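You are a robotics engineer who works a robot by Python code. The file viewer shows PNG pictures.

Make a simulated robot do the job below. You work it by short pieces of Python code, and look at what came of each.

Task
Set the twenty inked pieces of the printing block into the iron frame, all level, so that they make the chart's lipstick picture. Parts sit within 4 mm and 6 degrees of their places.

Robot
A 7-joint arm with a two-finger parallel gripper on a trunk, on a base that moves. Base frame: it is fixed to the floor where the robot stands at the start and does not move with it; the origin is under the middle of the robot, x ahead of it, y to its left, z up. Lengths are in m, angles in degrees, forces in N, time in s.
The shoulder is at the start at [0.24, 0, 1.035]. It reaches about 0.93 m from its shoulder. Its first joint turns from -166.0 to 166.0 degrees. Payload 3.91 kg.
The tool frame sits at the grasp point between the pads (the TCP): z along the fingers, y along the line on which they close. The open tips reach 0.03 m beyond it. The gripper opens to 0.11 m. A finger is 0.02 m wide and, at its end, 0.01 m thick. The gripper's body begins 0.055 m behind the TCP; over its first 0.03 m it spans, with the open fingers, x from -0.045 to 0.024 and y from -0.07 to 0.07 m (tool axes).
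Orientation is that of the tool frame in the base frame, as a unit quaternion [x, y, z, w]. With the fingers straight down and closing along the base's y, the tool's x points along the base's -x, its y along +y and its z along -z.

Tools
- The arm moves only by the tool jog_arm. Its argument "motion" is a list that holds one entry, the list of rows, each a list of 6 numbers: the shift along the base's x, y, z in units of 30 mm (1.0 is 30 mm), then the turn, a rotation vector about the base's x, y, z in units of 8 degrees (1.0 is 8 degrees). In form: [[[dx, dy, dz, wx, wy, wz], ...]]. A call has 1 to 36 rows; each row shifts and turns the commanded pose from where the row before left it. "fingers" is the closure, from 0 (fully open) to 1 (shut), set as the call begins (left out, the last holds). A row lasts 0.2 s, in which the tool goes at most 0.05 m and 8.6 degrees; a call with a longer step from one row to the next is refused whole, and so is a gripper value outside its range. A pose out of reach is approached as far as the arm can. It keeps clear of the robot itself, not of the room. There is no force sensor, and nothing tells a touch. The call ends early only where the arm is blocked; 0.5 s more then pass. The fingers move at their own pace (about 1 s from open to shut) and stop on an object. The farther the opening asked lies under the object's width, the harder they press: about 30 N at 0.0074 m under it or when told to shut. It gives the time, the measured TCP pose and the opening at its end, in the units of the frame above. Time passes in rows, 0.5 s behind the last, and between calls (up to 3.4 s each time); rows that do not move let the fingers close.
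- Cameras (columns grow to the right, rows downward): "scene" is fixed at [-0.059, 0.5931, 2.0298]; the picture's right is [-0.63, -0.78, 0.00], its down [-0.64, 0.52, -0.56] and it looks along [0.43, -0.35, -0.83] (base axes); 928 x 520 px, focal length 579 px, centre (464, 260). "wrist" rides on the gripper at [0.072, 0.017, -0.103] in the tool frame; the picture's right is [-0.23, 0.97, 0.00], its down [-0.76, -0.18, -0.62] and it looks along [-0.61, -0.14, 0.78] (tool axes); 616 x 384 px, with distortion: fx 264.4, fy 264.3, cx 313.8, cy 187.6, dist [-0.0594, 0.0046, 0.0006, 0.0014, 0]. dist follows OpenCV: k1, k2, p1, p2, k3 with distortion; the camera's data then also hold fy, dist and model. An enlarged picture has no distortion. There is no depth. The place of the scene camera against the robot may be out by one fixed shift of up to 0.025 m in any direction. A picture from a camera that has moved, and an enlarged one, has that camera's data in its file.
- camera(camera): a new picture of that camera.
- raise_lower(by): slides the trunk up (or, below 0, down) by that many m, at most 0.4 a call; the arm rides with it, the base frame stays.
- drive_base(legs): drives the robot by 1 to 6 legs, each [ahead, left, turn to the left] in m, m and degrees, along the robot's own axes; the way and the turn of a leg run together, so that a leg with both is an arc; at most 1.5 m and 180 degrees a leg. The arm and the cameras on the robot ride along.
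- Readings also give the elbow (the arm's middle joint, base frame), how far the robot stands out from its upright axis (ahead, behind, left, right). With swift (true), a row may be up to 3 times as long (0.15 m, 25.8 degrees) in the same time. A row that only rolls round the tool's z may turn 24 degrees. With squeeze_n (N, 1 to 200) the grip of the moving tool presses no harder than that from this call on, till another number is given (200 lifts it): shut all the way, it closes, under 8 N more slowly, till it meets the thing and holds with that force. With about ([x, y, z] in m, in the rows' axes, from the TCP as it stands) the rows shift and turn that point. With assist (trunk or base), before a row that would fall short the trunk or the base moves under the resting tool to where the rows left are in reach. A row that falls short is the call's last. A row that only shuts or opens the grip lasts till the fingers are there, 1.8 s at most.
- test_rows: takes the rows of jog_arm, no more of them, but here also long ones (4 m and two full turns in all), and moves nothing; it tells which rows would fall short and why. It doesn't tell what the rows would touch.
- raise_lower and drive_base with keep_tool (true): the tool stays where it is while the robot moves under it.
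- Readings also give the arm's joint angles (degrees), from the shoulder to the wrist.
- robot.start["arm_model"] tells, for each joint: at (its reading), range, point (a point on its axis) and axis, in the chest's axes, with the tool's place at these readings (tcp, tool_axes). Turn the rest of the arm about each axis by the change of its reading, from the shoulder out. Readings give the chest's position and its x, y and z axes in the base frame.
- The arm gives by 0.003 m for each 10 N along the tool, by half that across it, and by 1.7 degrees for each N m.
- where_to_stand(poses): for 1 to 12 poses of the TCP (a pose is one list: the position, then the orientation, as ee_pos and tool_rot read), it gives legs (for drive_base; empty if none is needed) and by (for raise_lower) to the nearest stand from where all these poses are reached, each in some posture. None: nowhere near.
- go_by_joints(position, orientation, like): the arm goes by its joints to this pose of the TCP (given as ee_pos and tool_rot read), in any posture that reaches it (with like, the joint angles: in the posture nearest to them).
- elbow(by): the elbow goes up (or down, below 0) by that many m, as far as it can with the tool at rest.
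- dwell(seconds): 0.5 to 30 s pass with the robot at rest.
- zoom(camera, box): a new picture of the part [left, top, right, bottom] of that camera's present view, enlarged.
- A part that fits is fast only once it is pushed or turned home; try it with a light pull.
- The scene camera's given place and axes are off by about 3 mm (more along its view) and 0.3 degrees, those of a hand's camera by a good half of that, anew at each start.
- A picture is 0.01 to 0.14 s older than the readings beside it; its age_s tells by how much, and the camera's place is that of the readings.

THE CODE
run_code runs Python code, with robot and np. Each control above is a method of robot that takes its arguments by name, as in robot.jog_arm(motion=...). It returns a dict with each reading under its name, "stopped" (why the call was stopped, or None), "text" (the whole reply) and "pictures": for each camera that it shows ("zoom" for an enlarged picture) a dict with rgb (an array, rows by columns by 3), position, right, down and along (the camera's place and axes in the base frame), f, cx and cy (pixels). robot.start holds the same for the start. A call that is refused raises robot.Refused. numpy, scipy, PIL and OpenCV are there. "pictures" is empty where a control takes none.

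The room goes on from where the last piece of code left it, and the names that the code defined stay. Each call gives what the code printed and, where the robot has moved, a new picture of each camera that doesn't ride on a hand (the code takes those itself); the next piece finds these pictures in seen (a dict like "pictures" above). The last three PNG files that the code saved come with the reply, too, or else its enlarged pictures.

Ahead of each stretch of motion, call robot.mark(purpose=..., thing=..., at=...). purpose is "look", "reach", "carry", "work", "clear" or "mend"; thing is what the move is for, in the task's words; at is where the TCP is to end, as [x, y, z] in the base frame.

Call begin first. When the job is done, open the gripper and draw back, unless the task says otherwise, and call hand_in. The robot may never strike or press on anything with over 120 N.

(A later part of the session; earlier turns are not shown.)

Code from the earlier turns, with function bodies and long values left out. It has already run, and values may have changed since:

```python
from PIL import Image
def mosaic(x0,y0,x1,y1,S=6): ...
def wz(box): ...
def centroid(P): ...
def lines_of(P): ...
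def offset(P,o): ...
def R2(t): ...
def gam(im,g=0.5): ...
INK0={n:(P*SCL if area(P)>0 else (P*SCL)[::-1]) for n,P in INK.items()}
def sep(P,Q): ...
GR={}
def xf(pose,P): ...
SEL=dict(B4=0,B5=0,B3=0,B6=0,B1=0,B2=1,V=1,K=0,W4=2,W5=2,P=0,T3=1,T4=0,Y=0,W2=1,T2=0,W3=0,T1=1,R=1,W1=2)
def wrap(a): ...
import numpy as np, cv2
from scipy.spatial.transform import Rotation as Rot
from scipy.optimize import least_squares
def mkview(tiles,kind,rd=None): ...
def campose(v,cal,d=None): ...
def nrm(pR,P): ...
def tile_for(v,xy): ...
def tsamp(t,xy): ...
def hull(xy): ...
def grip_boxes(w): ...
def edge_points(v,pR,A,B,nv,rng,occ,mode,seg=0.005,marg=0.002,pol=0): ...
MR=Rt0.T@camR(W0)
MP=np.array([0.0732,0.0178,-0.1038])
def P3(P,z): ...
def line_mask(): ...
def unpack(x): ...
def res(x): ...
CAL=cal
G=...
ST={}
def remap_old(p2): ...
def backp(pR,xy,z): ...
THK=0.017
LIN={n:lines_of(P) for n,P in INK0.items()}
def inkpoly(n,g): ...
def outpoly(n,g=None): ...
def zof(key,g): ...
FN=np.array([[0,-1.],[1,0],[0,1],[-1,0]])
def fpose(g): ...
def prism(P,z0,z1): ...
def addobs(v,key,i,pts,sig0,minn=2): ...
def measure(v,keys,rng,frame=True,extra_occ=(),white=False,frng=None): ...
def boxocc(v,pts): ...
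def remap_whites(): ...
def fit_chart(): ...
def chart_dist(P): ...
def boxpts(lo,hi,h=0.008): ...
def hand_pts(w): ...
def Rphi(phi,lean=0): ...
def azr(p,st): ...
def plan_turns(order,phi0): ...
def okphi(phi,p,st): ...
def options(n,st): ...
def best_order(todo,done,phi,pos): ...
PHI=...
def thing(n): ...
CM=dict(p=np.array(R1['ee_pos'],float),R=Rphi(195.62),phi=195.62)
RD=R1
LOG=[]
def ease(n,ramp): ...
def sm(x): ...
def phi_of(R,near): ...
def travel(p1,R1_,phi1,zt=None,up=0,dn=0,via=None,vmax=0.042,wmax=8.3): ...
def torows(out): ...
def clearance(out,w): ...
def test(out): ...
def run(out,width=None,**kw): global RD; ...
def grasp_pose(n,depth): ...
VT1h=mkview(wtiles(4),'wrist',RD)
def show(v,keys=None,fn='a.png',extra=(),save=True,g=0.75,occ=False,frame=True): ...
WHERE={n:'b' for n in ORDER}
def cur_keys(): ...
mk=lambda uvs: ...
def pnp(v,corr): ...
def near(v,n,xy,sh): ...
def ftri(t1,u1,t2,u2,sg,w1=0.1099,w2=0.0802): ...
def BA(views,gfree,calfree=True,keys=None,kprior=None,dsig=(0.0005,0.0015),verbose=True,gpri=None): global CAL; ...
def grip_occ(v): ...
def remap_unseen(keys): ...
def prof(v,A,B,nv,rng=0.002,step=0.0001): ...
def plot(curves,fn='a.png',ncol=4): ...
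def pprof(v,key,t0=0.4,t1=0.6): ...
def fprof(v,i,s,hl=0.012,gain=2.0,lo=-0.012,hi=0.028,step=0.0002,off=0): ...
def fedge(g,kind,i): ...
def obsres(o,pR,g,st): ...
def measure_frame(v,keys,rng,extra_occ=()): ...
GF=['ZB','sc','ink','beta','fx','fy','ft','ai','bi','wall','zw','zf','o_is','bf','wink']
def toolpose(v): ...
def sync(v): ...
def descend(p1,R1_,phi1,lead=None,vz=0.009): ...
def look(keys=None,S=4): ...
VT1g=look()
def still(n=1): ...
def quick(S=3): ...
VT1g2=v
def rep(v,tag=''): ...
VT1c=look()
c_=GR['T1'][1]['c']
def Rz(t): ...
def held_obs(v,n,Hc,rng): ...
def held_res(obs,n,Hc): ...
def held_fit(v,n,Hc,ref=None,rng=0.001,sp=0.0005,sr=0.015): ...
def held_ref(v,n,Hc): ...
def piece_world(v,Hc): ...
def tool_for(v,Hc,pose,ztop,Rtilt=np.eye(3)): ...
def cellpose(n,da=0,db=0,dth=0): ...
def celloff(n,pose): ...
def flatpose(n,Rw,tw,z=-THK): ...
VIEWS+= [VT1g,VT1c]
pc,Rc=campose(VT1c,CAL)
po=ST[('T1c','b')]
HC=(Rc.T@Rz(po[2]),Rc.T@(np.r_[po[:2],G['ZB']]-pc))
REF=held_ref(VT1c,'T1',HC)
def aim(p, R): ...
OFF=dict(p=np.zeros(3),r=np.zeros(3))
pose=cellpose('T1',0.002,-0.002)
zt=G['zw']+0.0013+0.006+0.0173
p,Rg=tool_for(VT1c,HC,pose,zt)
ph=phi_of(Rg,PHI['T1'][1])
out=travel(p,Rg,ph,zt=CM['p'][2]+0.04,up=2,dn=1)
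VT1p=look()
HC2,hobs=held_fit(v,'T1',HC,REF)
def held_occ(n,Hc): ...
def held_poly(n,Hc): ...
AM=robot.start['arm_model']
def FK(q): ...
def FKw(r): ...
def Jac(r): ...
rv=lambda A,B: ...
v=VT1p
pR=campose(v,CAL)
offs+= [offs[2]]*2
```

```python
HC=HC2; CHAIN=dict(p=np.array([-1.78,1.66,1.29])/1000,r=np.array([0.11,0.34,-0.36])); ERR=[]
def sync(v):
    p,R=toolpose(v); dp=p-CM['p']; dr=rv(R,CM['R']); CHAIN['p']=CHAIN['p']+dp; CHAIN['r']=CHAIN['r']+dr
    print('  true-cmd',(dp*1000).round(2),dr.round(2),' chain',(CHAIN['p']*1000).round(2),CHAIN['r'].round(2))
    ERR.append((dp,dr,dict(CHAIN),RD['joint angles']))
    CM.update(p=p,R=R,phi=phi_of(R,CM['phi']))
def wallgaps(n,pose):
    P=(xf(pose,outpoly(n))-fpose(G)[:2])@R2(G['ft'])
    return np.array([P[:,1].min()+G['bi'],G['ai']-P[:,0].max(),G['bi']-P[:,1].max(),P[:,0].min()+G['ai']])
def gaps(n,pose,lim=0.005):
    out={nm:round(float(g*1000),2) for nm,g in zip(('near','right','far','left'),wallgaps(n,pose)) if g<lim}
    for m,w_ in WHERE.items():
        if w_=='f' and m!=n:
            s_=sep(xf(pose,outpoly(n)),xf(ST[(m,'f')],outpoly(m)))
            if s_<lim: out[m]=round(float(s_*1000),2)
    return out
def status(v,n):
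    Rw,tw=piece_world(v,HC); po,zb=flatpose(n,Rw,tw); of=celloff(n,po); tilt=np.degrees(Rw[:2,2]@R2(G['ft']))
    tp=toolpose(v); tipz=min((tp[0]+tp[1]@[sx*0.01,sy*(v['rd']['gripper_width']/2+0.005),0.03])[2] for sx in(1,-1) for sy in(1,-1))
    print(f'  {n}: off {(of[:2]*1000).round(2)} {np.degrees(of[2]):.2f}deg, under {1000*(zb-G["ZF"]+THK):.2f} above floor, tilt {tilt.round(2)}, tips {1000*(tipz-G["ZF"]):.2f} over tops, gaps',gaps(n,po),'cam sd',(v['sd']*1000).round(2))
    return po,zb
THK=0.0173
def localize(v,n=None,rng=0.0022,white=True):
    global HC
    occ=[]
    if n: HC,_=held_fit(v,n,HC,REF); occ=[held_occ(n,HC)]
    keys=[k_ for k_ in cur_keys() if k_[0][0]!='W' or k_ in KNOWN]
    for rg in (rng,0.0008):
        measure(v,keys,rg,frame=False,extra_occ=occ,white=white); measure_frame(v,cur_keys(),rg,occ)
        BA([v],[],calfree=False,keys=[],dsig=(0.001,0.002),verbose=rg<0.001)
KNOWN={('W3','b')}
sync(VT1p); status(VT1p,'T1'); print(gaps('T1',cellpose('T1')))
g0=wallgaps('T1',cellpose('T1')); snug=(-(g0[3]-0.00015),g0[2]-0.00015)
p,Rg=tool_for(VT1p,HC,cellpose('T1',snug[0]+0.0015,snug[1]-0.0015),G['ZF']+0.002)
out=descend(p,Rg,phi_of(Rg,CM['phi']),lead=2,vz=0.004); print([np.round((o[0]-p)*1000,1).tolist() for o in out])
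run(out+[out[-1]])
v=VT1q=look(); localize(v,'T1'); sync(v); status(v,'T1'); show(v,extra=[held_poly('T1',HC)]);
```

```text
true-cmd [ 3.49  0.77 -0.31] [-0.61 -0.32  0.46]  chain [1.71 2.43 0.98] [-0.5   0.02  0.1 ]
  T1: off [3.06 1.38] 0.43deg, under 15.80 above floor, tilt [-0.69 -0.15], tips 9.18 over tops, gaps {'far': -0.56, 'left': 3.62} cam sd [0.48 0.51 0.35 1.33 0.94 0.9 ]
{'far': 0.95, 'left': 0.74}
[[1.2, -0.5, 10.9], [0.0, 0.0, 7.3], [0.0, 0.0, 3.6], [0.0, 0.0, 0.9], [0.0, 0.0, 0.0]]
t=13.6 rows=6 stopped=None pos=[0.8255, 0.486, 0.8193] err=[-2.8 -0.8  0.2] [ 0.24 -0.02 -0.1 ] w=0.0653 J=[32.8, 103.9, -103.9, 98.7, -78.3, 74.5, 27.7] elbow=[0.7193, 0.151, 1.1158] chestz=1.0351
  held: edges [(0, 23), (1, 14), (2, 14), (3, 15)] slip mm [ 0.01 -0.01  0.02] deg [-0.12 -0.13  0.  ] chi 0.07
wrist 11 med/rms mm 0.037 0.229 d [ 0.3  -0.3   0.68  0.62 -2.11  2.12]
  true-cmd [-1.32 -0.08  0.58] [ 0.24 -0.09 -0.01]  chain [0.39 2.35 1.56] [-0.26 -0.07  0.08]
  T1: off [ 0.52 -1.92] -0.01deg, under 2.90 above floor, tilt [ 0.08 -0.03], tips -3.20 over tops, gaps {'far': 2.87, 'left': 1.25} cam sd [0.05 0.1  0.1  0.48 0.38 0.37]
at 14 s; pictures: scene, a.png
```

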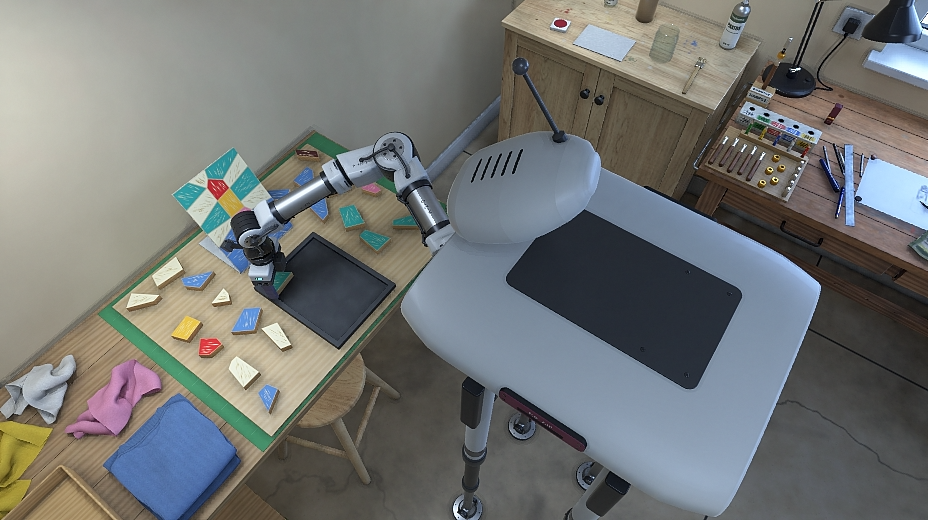

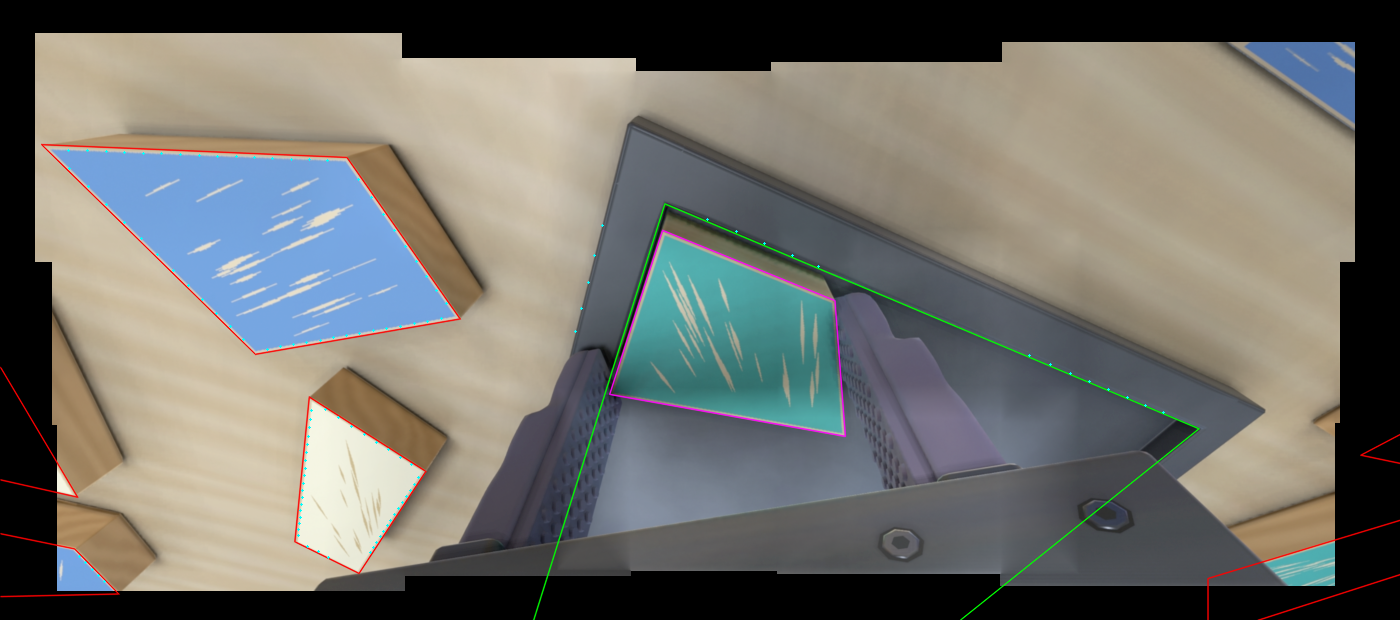

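```python
r=robot.dwell(seconds=1.5); RD=r; print(r['t'],r['ee_pos'],r['joint angles'],r['tool_rot'])
v=VT1r=look(); localize(v,'T1'); sync(v); status(v,'T1')
pR=campose(v,CAL); print([(o['key'],o['i'],len(o['xy']),round(float(obsres(o,pR,G,ST).mean()*1000),2)) for o in v['obs']])
cv_=[]
for i,s in ((2,0.06),(2,-0.06),(2,0.075),(3,-0.11),(3,-0.10)):
    for lo,hi in ((-0.006,0.004),(0.008,0.018)):
        r_=fprof(v,i,s,hl=0.004,lo=lo,hi=hi,step=0.0001,gain=1.8)
        if r_: cv_.append((r_[0]+f' s{s} c{(lo+hi)*500:.0f}',r_[1]))
plot(cv_,'b.png')
z1=wz([255,45,358,109]); z2=wz([240,95,343,159]); z3=wz([470,120,573,184]); z4=wz([330,75,433,139])
Image.fromarray(gam(np.vstack([np.hstack([z1['rgb'][:384],z2['rgb'][:384]]),np.hstack([z3['rgb'][:384],z4['rgb'][:384]])]),0.7)).save('a.png')
```

```text
15.1 [0.8256, 0.4859, 0.8194] [32.8, 103.9, -103.9, 98.7, -78.3, 74.5, 27.7] [0.904, 0.427, 0.003, 0.002]
  held: edges [(0, 23), (1, 14), (2, 14), (3, 15)] slip mm [ 0.   -0.   -0.01] deg [-0.01 -0.02  0.  ] chi 0.07
wrist 11 med/rms mm 0.036 0.230 d [ 0.34 -0.31  0.69  0.54 -2.12  2.19]
  true-cmd [ 0.02 -0.08  0.01] [ 0.01  0.01 -0.01]  chain [0.41 2.27 1.57] [-0.25 -0.06  0.08]
  T1: off [ 0.59 -1.94] -0.02deg, under 2.90 above floor, tilt [ 0.08 -0.01], tips -3.18 over tops, gaps {'far': 2.89, 'left': 1.33} cam sd [0.05 0.1  0.1  0.48 0.38 0.37]
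[(('B5', 'b'), 2, 5, 0.01), (('B2', 'b'), 0, 15, -0.01), (('B2', 'b'), 1, 12, 0.02), (('B2', 'b'), 2, 14, -0.04), (('B2', 'b'), 3, 9, 0.02), (('W3', 'b'), 0, 14, 0.04), (('W3', 'b'), 1, 8, 0.05), (('W3', 'b'), 2, 18, 0.02), (('W3', 'b'), 3, 3, 0.06), (('F', 'is'), 2, 13, -0.7), (('F', 'ot'), 3, 5, 0.03)]
at 15 s; pictures: scene, b.png, a.png
```

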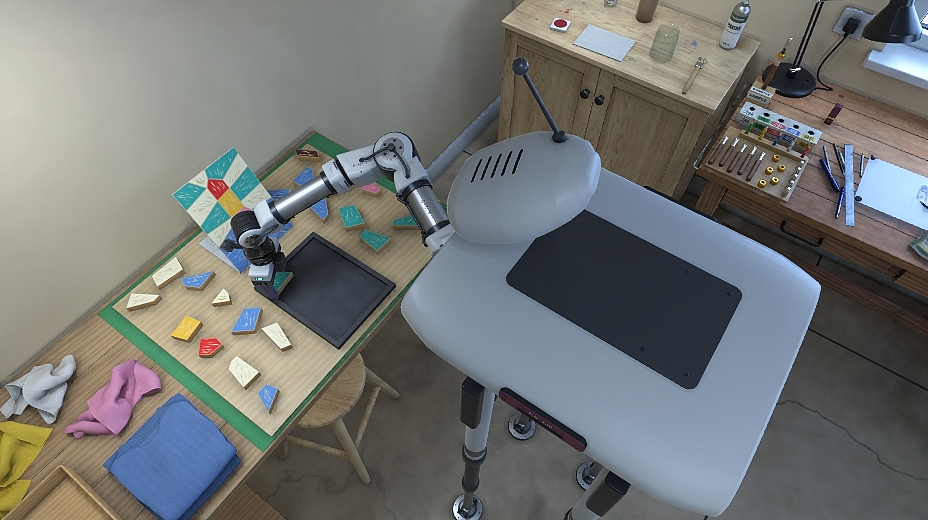

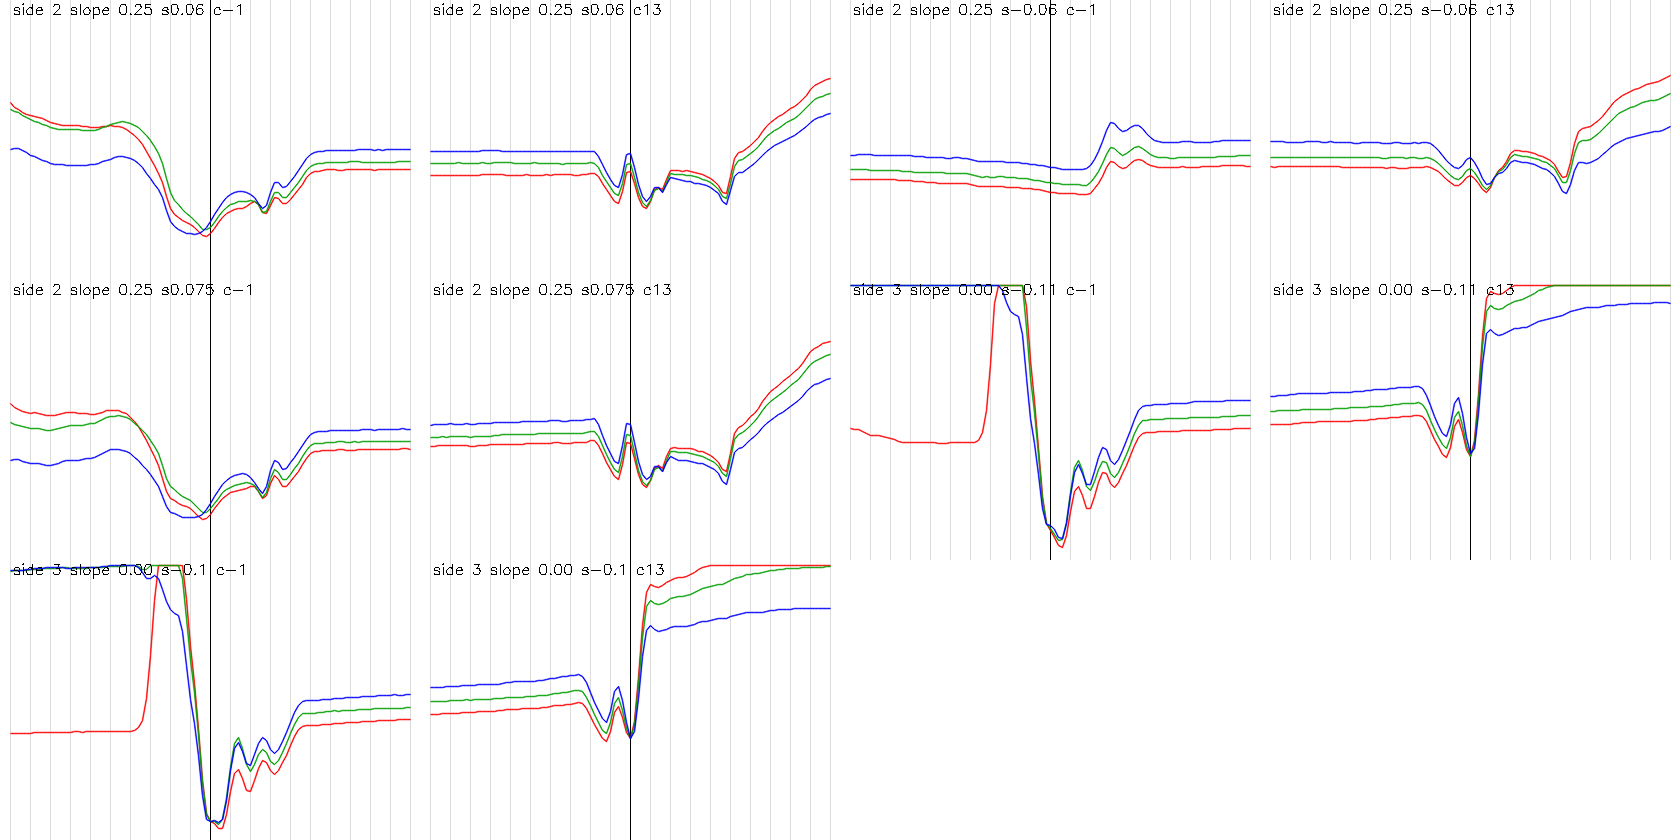

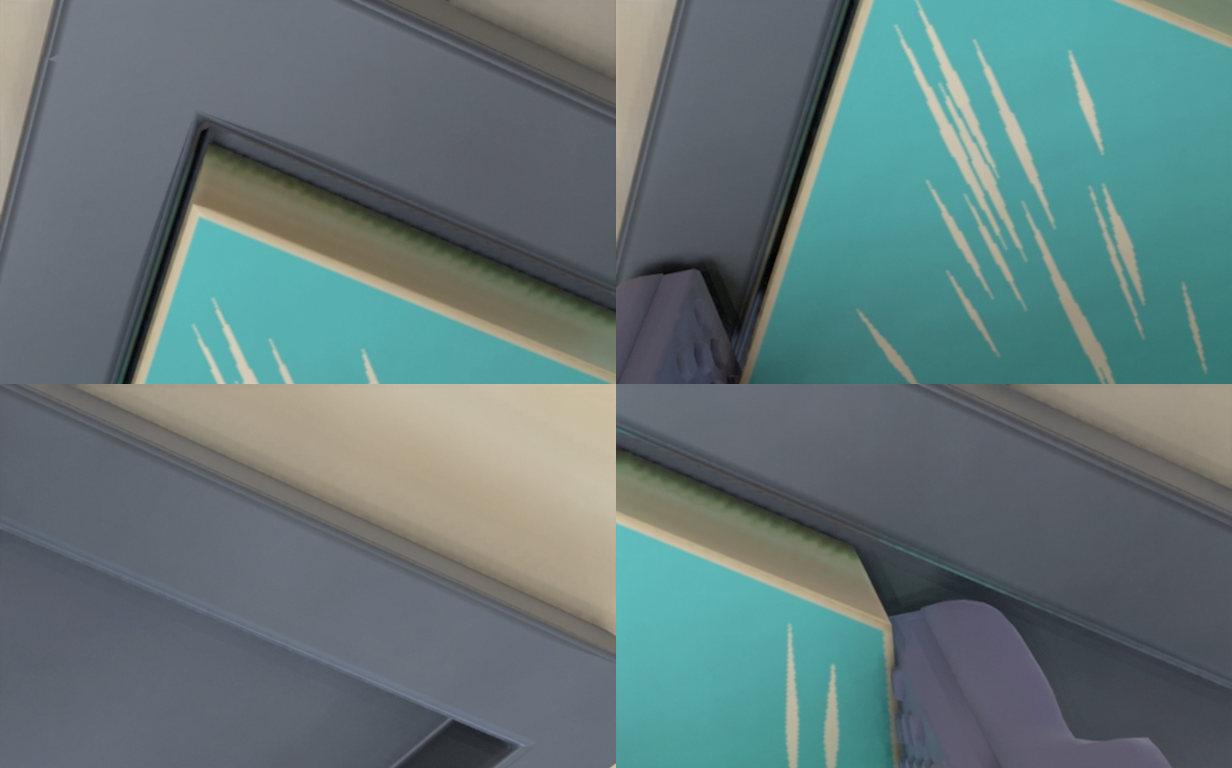

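```python
def line(p1,R1_,nrows,hold=1):
    p0,R0_=CM['p'],CM['R']; r_=Rot.from_matrix(R1_@R0_.T).as_rotvec(); ph1=phi_of(R1_,CM['phi'])
    out=[(p0+(p1-p0)*a,Rot.from_rotvec(r_*a).as_matrix()@R0_,CM['phi']+(ph1-CM['phi'])*a) for a in ease(nrows,1)]
    return out+[out[-1]]*hold
g0=wallgaps('T1',cellpose('T1'))
p,Rg=tool_for(v,HC,cellpose('T1',-(g0[3]-0.0002),g0[2]-0.0003),G['ZF']+0.0008); print((p-CM['p'])*1000,rv(Rg,CM['R']))
run(line(p,Rg,3))
v=VT1s=look(); localize(v,'T1'); sync(v); status(v,'T1'); show(v,extra=[held_poly('T1',HC)]);
```

```text
[ 2.18014774  1.84939805 -1.80180769] [-0.07758007 -0.01011375  0.01614572]
t=15.9 rows=4 stopped=None pos=[0.8283, 0.4871, 0.8196] err=[-0.9 -1.4  1.7] [-0.04  0.03 -0.09] w=0.0653 J=[32.6, 103.8, -104.0, 98.3, -78.4, 74.6, 27.7] elbow=[0.7207, 0.1527, 1.1121] chestz=1.0353
  held: edges [(0, 23), (1, 14), (2, 14), (3, 15)] slip mm [0. 0. 0.] deg [-0.03 -0.04  0.  ] chi 0.07
wrist 12 med/rms mm 0.029 0.184 d [ 0.26 -0.06  0.21  1.74 -2.18  0.47]
  true-cmd [-0.97 -1.17  1.69] [-0.01 -0.08 -0.11]  chain [-0.56  1.1   3.27] [-0.25 -0.14 -0.03]
  T1: off [ 0.36 -0.55] -0.10deg, under 2.80 above floor, tilt [-0.06 -0.04], tips -3.37 over tops, gaps {'far': 1.45, 'left': 1.06} cam sd [0.04 0.09 0.1  0.48 0.37 0.27]
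at 16 s; pictures: scene, a.png
```

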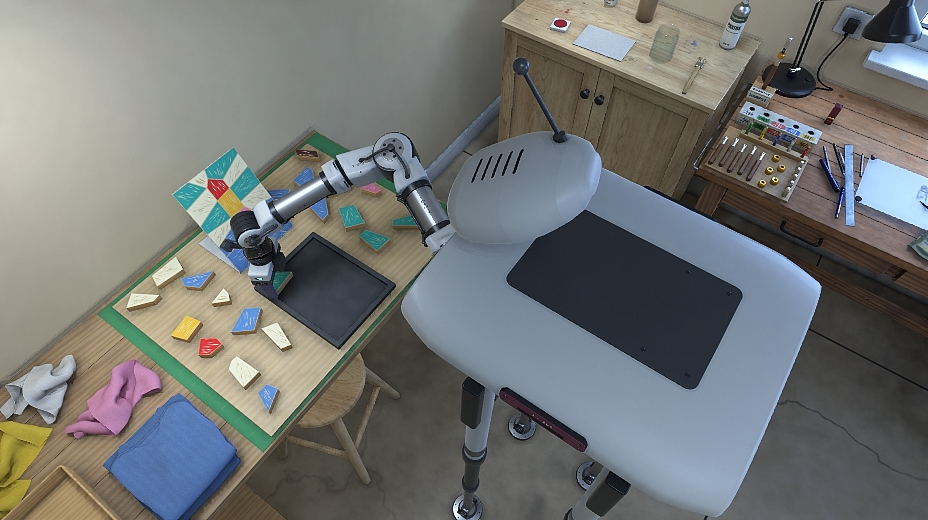

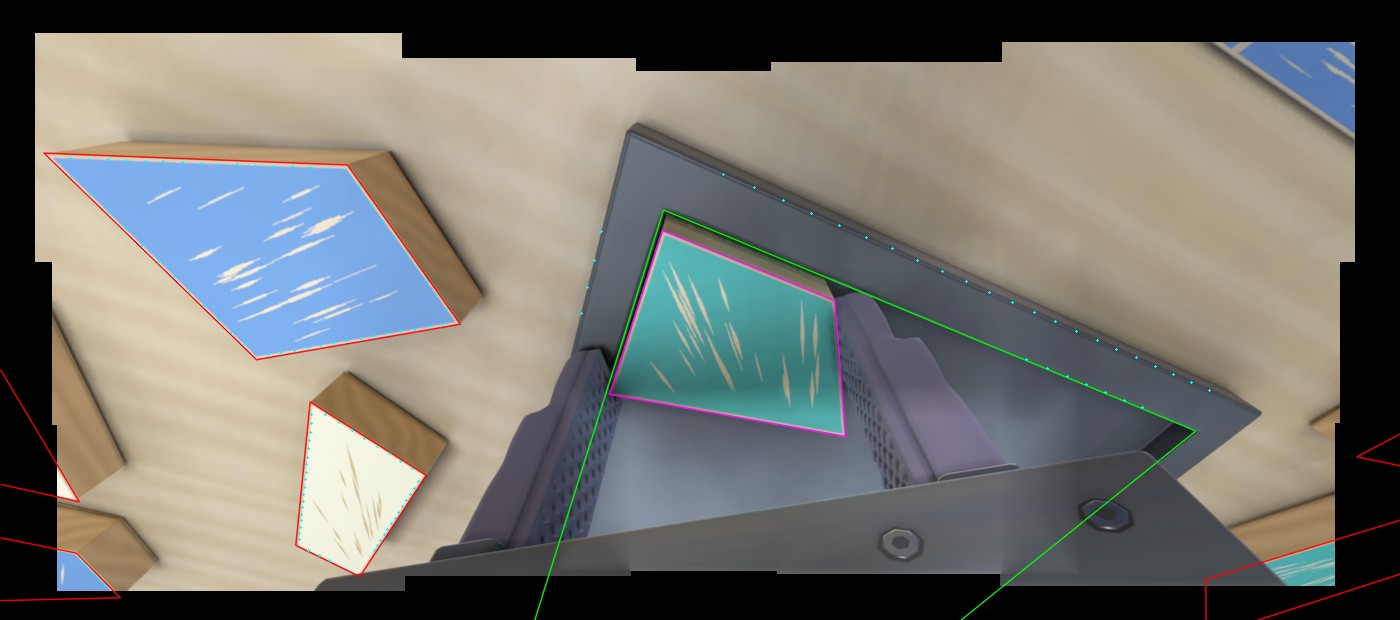

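```python
def thick_profile(v,key,i,hs):
    P=xf(ST[key],outpoly(key[0])); A,B=P[i],P[(i+1)%len(P)]; ts=np.linspace(0.35,0.65,30)
    Q=np.stack([P3(A+ts[:,None]*(B-A),zof(key,G)-h) for h in hs],1); xy,_=nrm(campose(v,CAL),Q); t=tile_for(v,xy[[0,0,-1,-1],[0,-1,0,-1]])
    nn,_=lines_of(P); pc=campose(v,CAL)[0]; sl=(pc[:2]-A)@nn[i]/(pc[2]-G['ZB'])
    return None if t is None or sl<0.15 else (f'{key[0]} {i} slope {sl:.2f}',tsamp(t,xy).mean(0))
cv_=[]; hs=np.arange(0.013,0.02301,0.0001)
for vv in (VT1s,VT1c,VT1g):
    for key in (('B2','b'),('W3','b'),('T1c','b')):
        if key[0]=='T1c' and vv is not VT1c: continue
        for i in range(4):
            r_=thick_profile(vv,key,i,hs)
            if r_: cv_.append(r_)
for vv,i,s in ((VT1s,1,0.118),(VT1p,1,0.118),(VT1h,0,-0.085)):
    fp=fpose(G); nv=R2(fp[2])@FN[i]; ev=np.array([-nv[1],nv[0]]); c_=fp[:2]+nv*fedge(G,'if',i)[0]+ev*s
    Q=np.stack([P3(c_+np.linspace(-0.003,0.003,20)[:,None]*ev,G['zf']+h) for h in np.arange(0.005,-0.00501,-0.0001)],1); xy,_=nrm(campose(vv,CAL),Q); t=tile_for(vv,xy[[0,0,-1,-1],[0,-1,0,-1]])
    if t is not None: cv_.append((f'floor {i}',tsamp(t,xy).mean(0)*2.5))
plot(cv_)
z=robot.zoom(camera='scene',box=[245,255,315,310])['pictures']['zoom']; Image.fromarray(gam(z['rgb'],0.7)).save('b.png')
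```

```text
at 16 s; pictures: a.png, b.png
```

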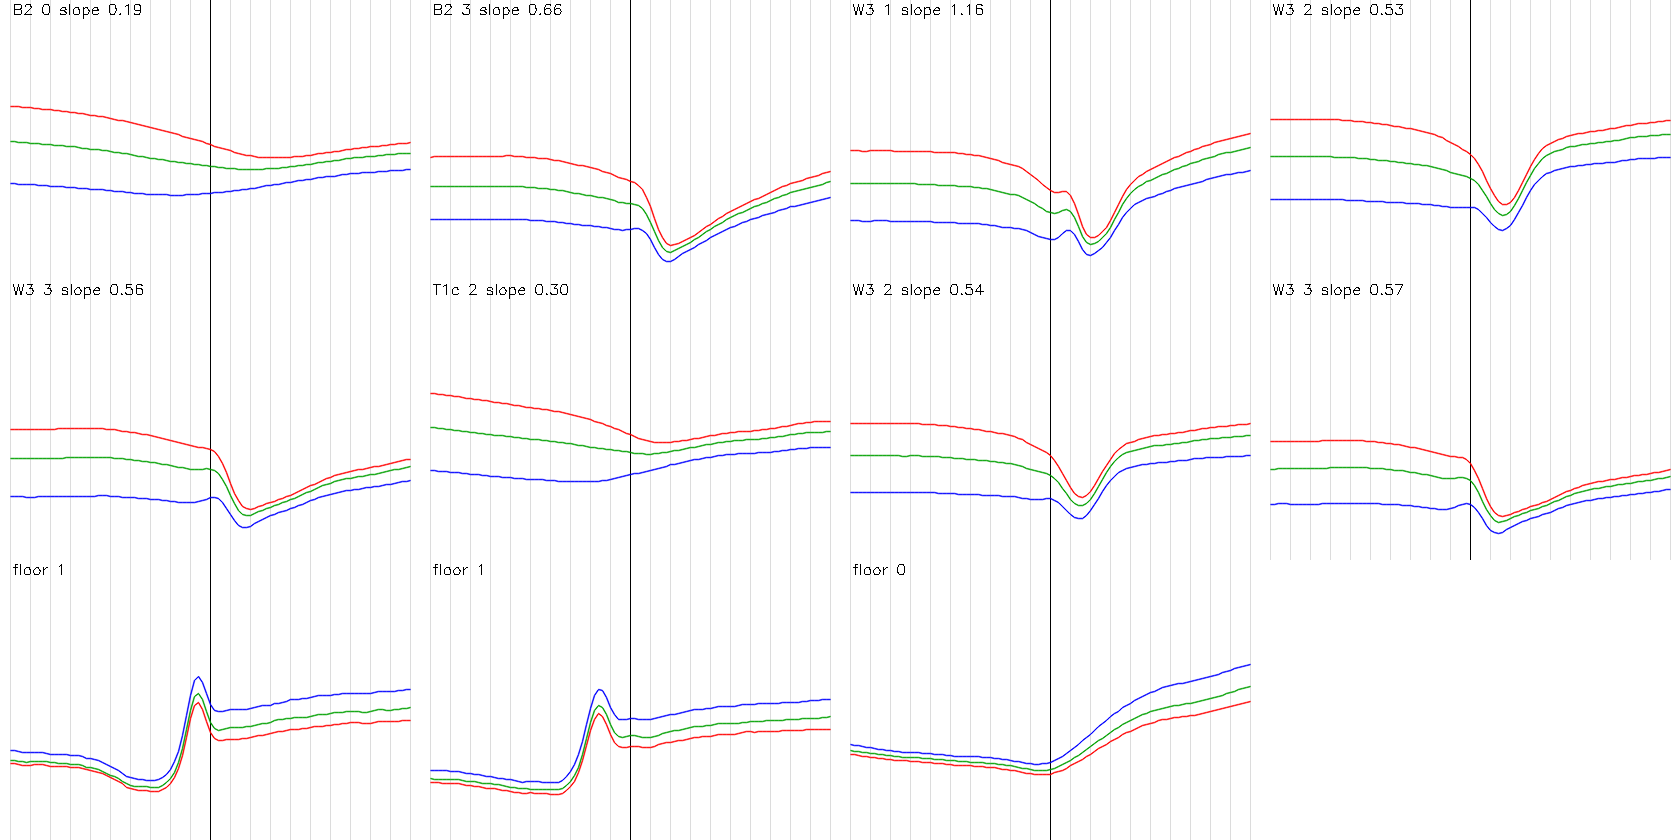

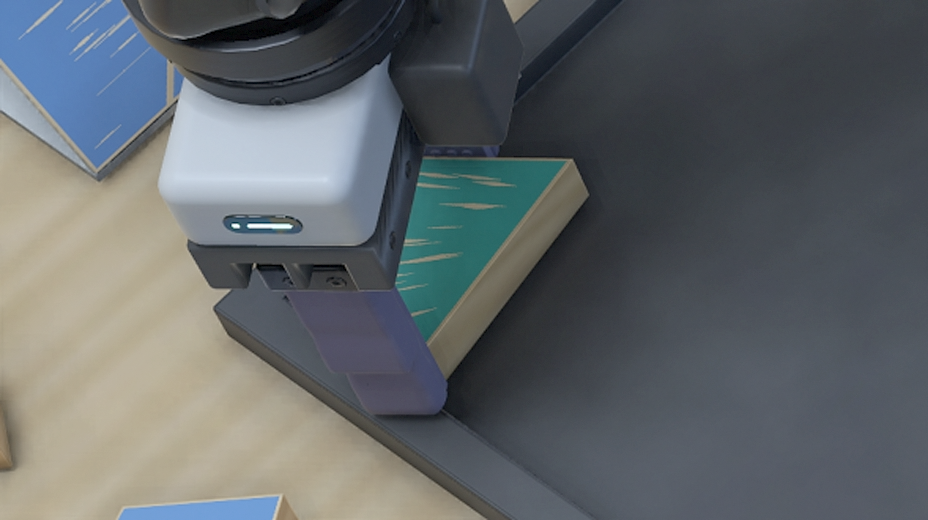

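```python
THK=0.020; G['ZF']+=0.00283
print(G['ZF'],G['zf'])
d=np.r_[R2(G['ft'])@[-0.0003,0.0004],0.0028]
run(line(CM['p']+d,CM['R'],2))
v=VT1t=look(); localize(v,'T1'); sync(v); status(v,'T1'); show(v,extra=[held_poly('T1',HC)]);
```

```text
0.7954445534995677 0.7753145534995677
t=16.6 rows=3 stopped=None pos=[0.8271, 0.4882, 0.8207] err=[-1.5  0.5 -1.7] [-0.04  0.11  0.01] w=0.0653 J=[32.5, 103.9, -104.0, 98.2, -78.3, 74.6, 27.6] elbow=[0.7178, 0.155, 1.113] chestz=1.035
  held: edges [(0, 23), (1, 14), (2, 14), (3, 15)] slip mm [ 0.01  0.   -0.01] deg [-0.01 -0.    0.  ] chi 0.07
wrist 12 med/rms mm 0.027 0.182 d [ 0.82  0.18  0.57 -0.81 -3.2   1.28]
  true-cmd [ 0.22  0.57 -2.72] [0.03 0.04 0.05]  chain [-0.33  1.67  0.54] [-0.22 -0.1   0.02]
  T1: off [-0.45  0.2 ] -0.05deg, under 2.74 above floor, tilt [-0.02 -0.01], tips -6.09 over tops, gaps {'far': 0.73, 'left': 0.27} cam sd [0.04 0.09 0.1  0.52 0.37 0.27]
at 17 s; pictures: scene, a.png
```

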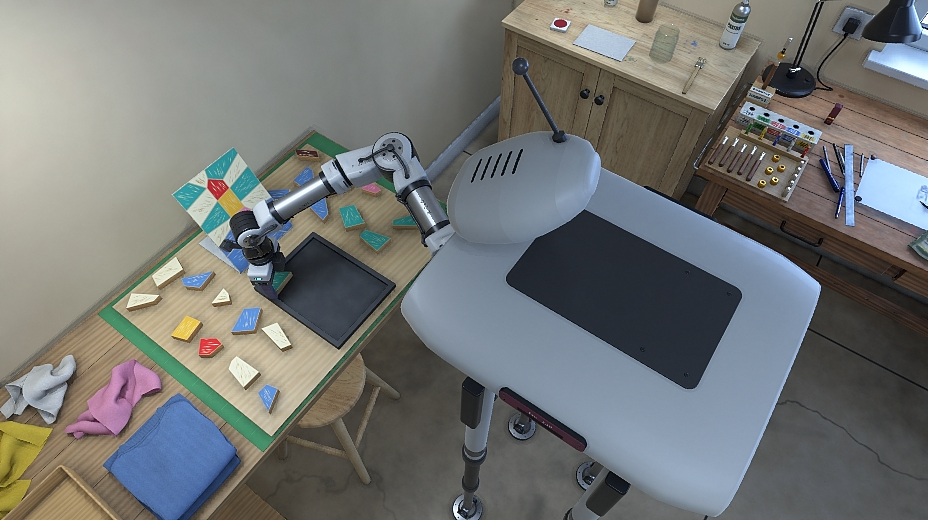

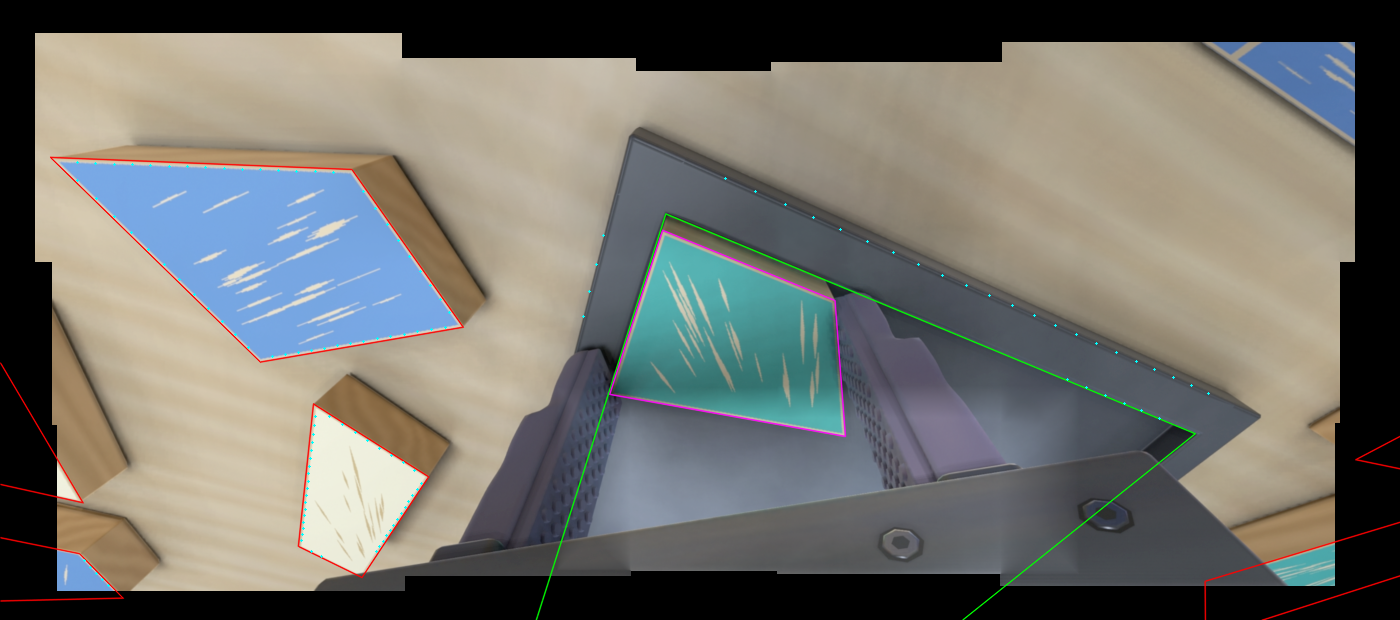

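```python
def flatpose(n,Rw,tw):
    th=np.arctan2(Rw[1,0]-Rw[0,1],Rw[0,0]+Rw[1,1]); c_=centroid(outpoly(n)); p=Rw@np.r_[c_,-THK]+tw
    return np.r_[p[:2]-R2(th)@c_,th],p[2]
d=np.r_[R2(G['ft'])@[-0.0005,0.0010],0.0005]
run(line(CM['p']+d,CM['R'],2))
v=VT1u=look(); localize(v,'T1'); sync(v); status(v,'T1'); show(v,extra=[held_poly('T1',HC)]);
pR=campose(v,CAL); print([(o['key'],o['i'],len(o['xy']),round(float(obsres(o,pR,G,ST).mean()*1000),2)) for o in v['obs']])
```

```text
t=17.4 rows=3 stopped=None pos=[0.8283, 0.4887, 0.821] err=[-1.3 -0.3  0.8] [-0.17  0.27 -0.04] w=0.0653 J=[32.3, 103.9, -103.9, 97.8, -78.1, 74.9, 27.3] elbow=[0.7217, 0.155, 1.114] chestz=1.0351
  held: edges [(0, 23), (1, 14), (2, 14), (3, 15)] slip mm [-0.   -0.    0.01] deg [ 0.    0.01 -0.  ] chi 0.07
wrist 12 med/rms mm 0.028 0.178 d [-0.29  1.28  0.27  0.35 -3.63  0.1 ]
  true-cmd [ 0.06 -0.47  0.31] [-0.09  0.13  0.05]  chain [-0.28  1.2   0.85] [-0.31  0.03  0.06]
  T1: off [-0.45  1.01] -0.01deg, under 0.54 above floor, tilt [-0.06  0.14], tips -5.23 over tops, gaps {'far': -0.06, 'left': 0.29} cam sd [0.04 0.1  0.1  0.53 0.38 0.27]
[(('B5', 'b'), 2, 5, 0.01), (('B2', 'b'), 0, 15, -0.02), (('B2', 'b'), 1, 12, 0.01), (('B2', 'b'), 2, 14, -0.03), (('B2', 'b'), 3, 9, 0.02), (('W3', 'b'), 0, 13, 0.03), (('W3', 'b'), 1, 8, 0.04), (('W3', 'b'), 2, 18, 0.03), (('W3', 'b'), 3, 2, 0.07), (('F', 'is'), 2, 6, -0.82), (('F', 'of'), 2, 22, 0.01), (('F', 'ot'), 3, 4, 0.03)]
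at 17 s; pictures: scene, a.png
```

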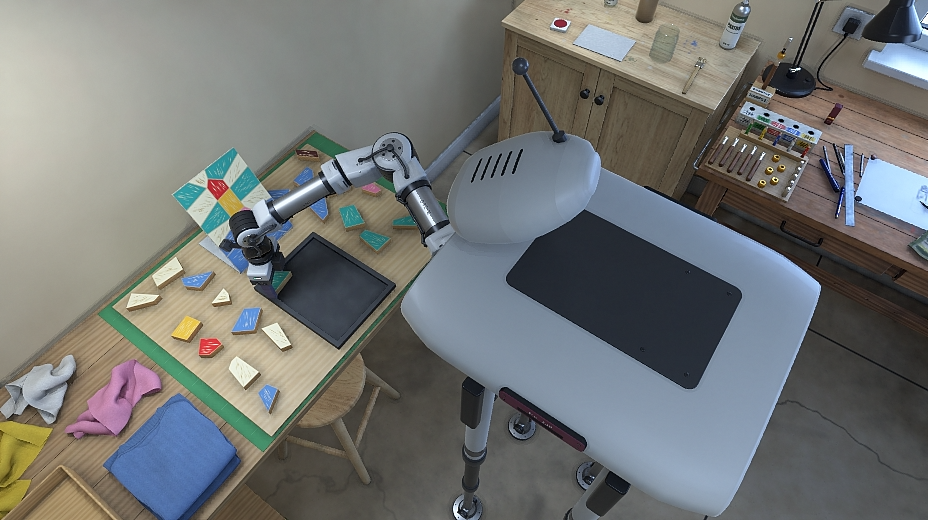

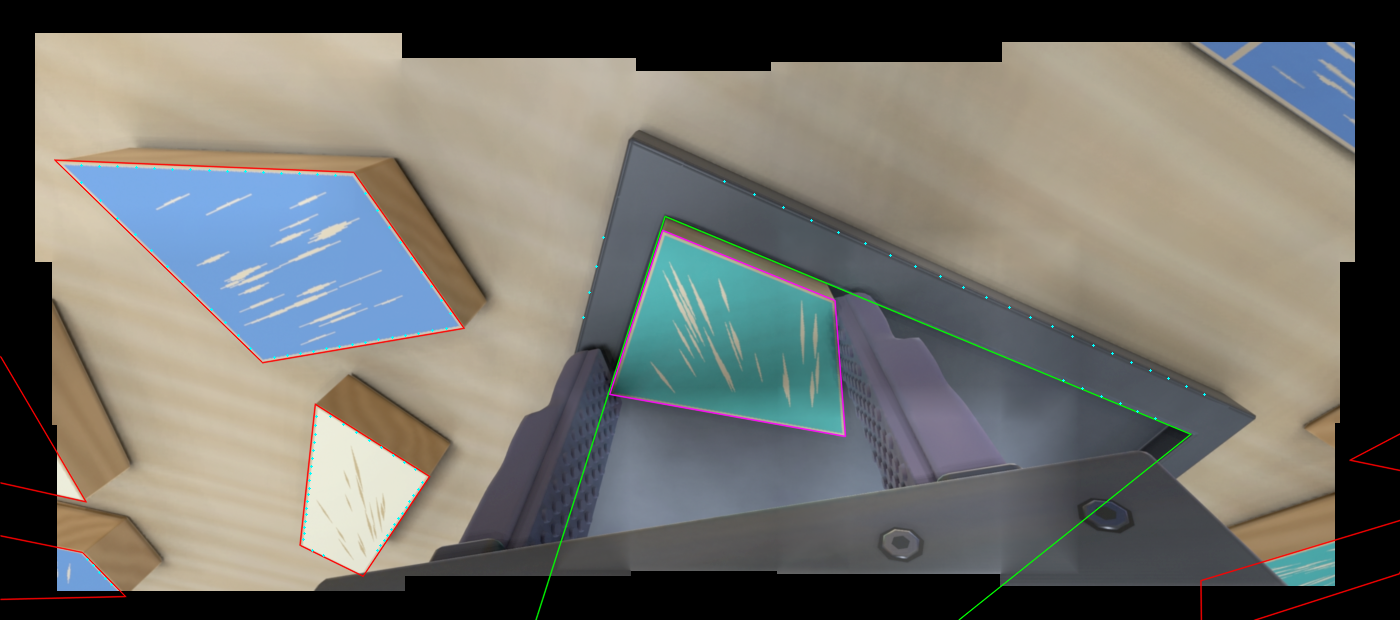

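```python
def release(n,v,extra=0.008,lift=0.02):
    po,zb=flatpose(n,*piece_world(v,HC)); ST[(n,'f')]=po; WHERE[n]='f'
    p1=CM['p']+[0,0,lift]
    robot.mark(purpose='clear',thing=thing(n),at=p1.round(4).tolist())
    run(still(1)+line(p1,CM['R'],3,hold=1),RD['gripper_width']+extra)
    return po
def survey(v,newkeys,rng=0.002,show_=True):
    """camera pose from the known things, then the poses of pieces in the frame"""
    keys=[k_ for k_ in cur_keys() if k_[0][0]!='W' or k_ in KNOWN or k_ in newkeys]
    old={k_:ST[k_].copy() for k_ in keys}
    for rg in (rng,0.0008):
        measure(v,keys,rg,frame=False,white=True); measure_frame(v,cur_keys(),rg)
        SD=BA([v],[],calfree=False,keys=list(newkeys),dsig=(0.001,0.002),verbose=rg<0.001)
    for k_ in newkeys:
        c_=centroid(outpoly(k_[0])); print('  ',k_,'shift',((xf(ST[k_],c_)-xf(old[k_],c_))*1000).round(2),'%.2f deg'%np.degrees(ST[k_][2]-old[k_][2]),'sd',(SD[k_]*1000).round(2)); KNOWN.add(k_)
    pR=campose(v,CAL); bad=[(o['key'],o['i'],round(float(obsres(o,pR,G,ST).mean()*1000),2)) for o in v['obs'] if abs(obsres(o,pR,G,ST).mean())>0.00015 and o['key']!=('F','is')]
    if bad: print('   off edges',bad)
    if show_: show(v)
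release('T1',v)
v=VT1z=look(); survey(v,[('T1','f')]); sync(v); print(celloff('T1',ST[('T1','f')])*1000,gaps('T1',ST[('T1','f')]))
```

```text
t=18.9 rows=5 stopped=None pos=[0.8284, 0.489, 0.8404] err=[-1.3  0.4 -0.1] [-0.09  0.14 -0.08] w=0.0732 J=[32.5, 105.2, -102.4, 97.6, -76.4, 76.3, 27.0] elbow=[0.7204, 0.1555, 1.1217] chestz=1.0351
wrist 17 med/rms mm 0.025 0.134 d [ 0.75 -0.17 -0.11  0.43 -0.97  0.05]
   ('T1', 'f') shift [-0.06 -0.15] 0.09 deg sd [0.04 0.05 1.13]
  true-cmd [-0.16  1.96 -0.79] [-0.06  0.05 -0.02]  chain [-0.44  3.16  0.06] [-0.37  0.08  0.04]
[-0.323723    0.91049156  1.49083364] {'far': 0.02, 'left': 0.38}
at 19 s; pictures: scene, a.png
```

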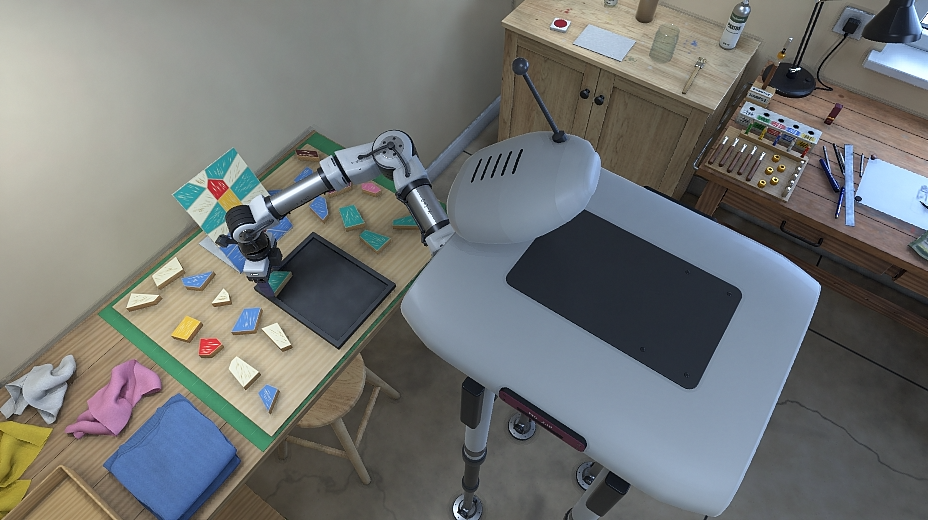

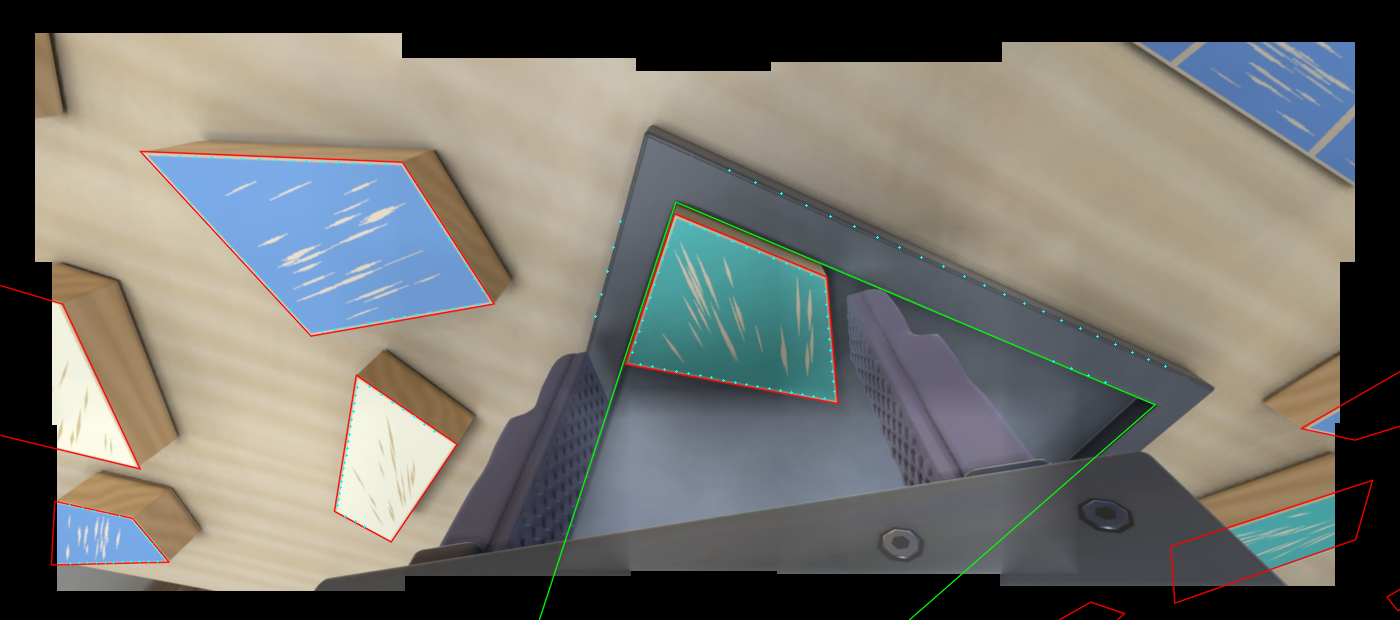

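```python
z1=wz([245,45,348,109]); z2=wz([240,95,343,159]); 
Image.fromarray(cv2.resize(gam(np.hstack([z1['rgb'][:384],z2['rgb'][:384]]),0.7),None,fx=1.5,fy=1.5,interpolation=cv2.INTER_CUBIC)).save('a.png')
v=VT1z; v['tiles']+=[z1,z2]
def dropis(v):
    if v['kind']=='wrist': v['obs']=[o for o in v['obs'] if not(o['key']==('F','is') and o['mpp']<0.0003)]
VIEWS+= [VT1r,VT1u,VT1z]
MS=mosaic(230,200,480,420); VS4=mkview([MS],'scene')
for vv in VIEWS: dropis(vv)
GF=['ZB','ZF','sc','ink','beta','fx','fy','ft','ai','bi','wall','zw','zf','o_is','bf','wink']
BA(VIEWS,GF,dsig=(0.0007,0.002),verbose=4); remap_unseen(['W1','W2','W4','W5'])
print(celloff('T1',ST[('T1','f')])*1000,gaps('T1',ST[('T1','f')]))
cv_=[]
for i,s in ((3,-0.12),(3,-0.11),(3,-0.095),(3,-0.06)):
    for lo,hi in ((-0.003,0.003),(0.010,0.016)):
        r_=fprof(v,i,s,hl=0.004,lo=lo,hi=hi,step=0.00005,gain=1.3)
        if r_: cv_.append((r_[0]+f' s{s} c{(lo+hi)*500:.0f}',r_[1]))
plot(cv_,'b.png')
```

```text
scene [ -1.05   1.91 -13.25  -0.36  -1.03  -1.56] wrist [-1.62 -0.59  6.47  0.5   0.59 -3.49] sd [0.43 0.54 0.6  0.76 1.21 1.42]
{'ZB': '789.16+-0.79', 'ZF': '795.26+-0.80', 'sc': '1024.46+-1.56', 'ink': '0.09+-0.02', 'beta': '-370.33+-35.22', 'fx': '750.06+-0.33', 'fy': '394.34+-0.34', 'ft': '-1296.03+-1.66', 'ai': '95.21+-0.14', 'bi': '130.26+-0.19', 'wall': '13.17+-0.04', 'zw': '783.76+-0.80', 'zf': '775.43+-0.81', 'o_is': '1.33+-0.14', 'bf': '321.85+-70.39', 'wink': '-0.08+-0.02'}
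wrist 8 med/rms mm 0.010 0.015 d [-0.13 -0.77  0.13 -1.26 -0.37 -1.62]
wrist 10 med/rms mm 0.011 0.015 d [ 0.2  -0.49  0.61  0.36 -1.16  1.14]
wrist 11 med/rms mm 0.013 0.018 d [-0.39  1.12  0.2   0.24 -2.63 -0.61]
wrist 16 med/rms mm 0.014 0.021 d [ 0.67 -0.31 -0.33  0.53  0.43 -0.49]
[-0.31100094  0.78118921  1.3607946 ] {'far': 0.08, 'left': 0.36}
at 19 s; pictures: a.png, b.png
```

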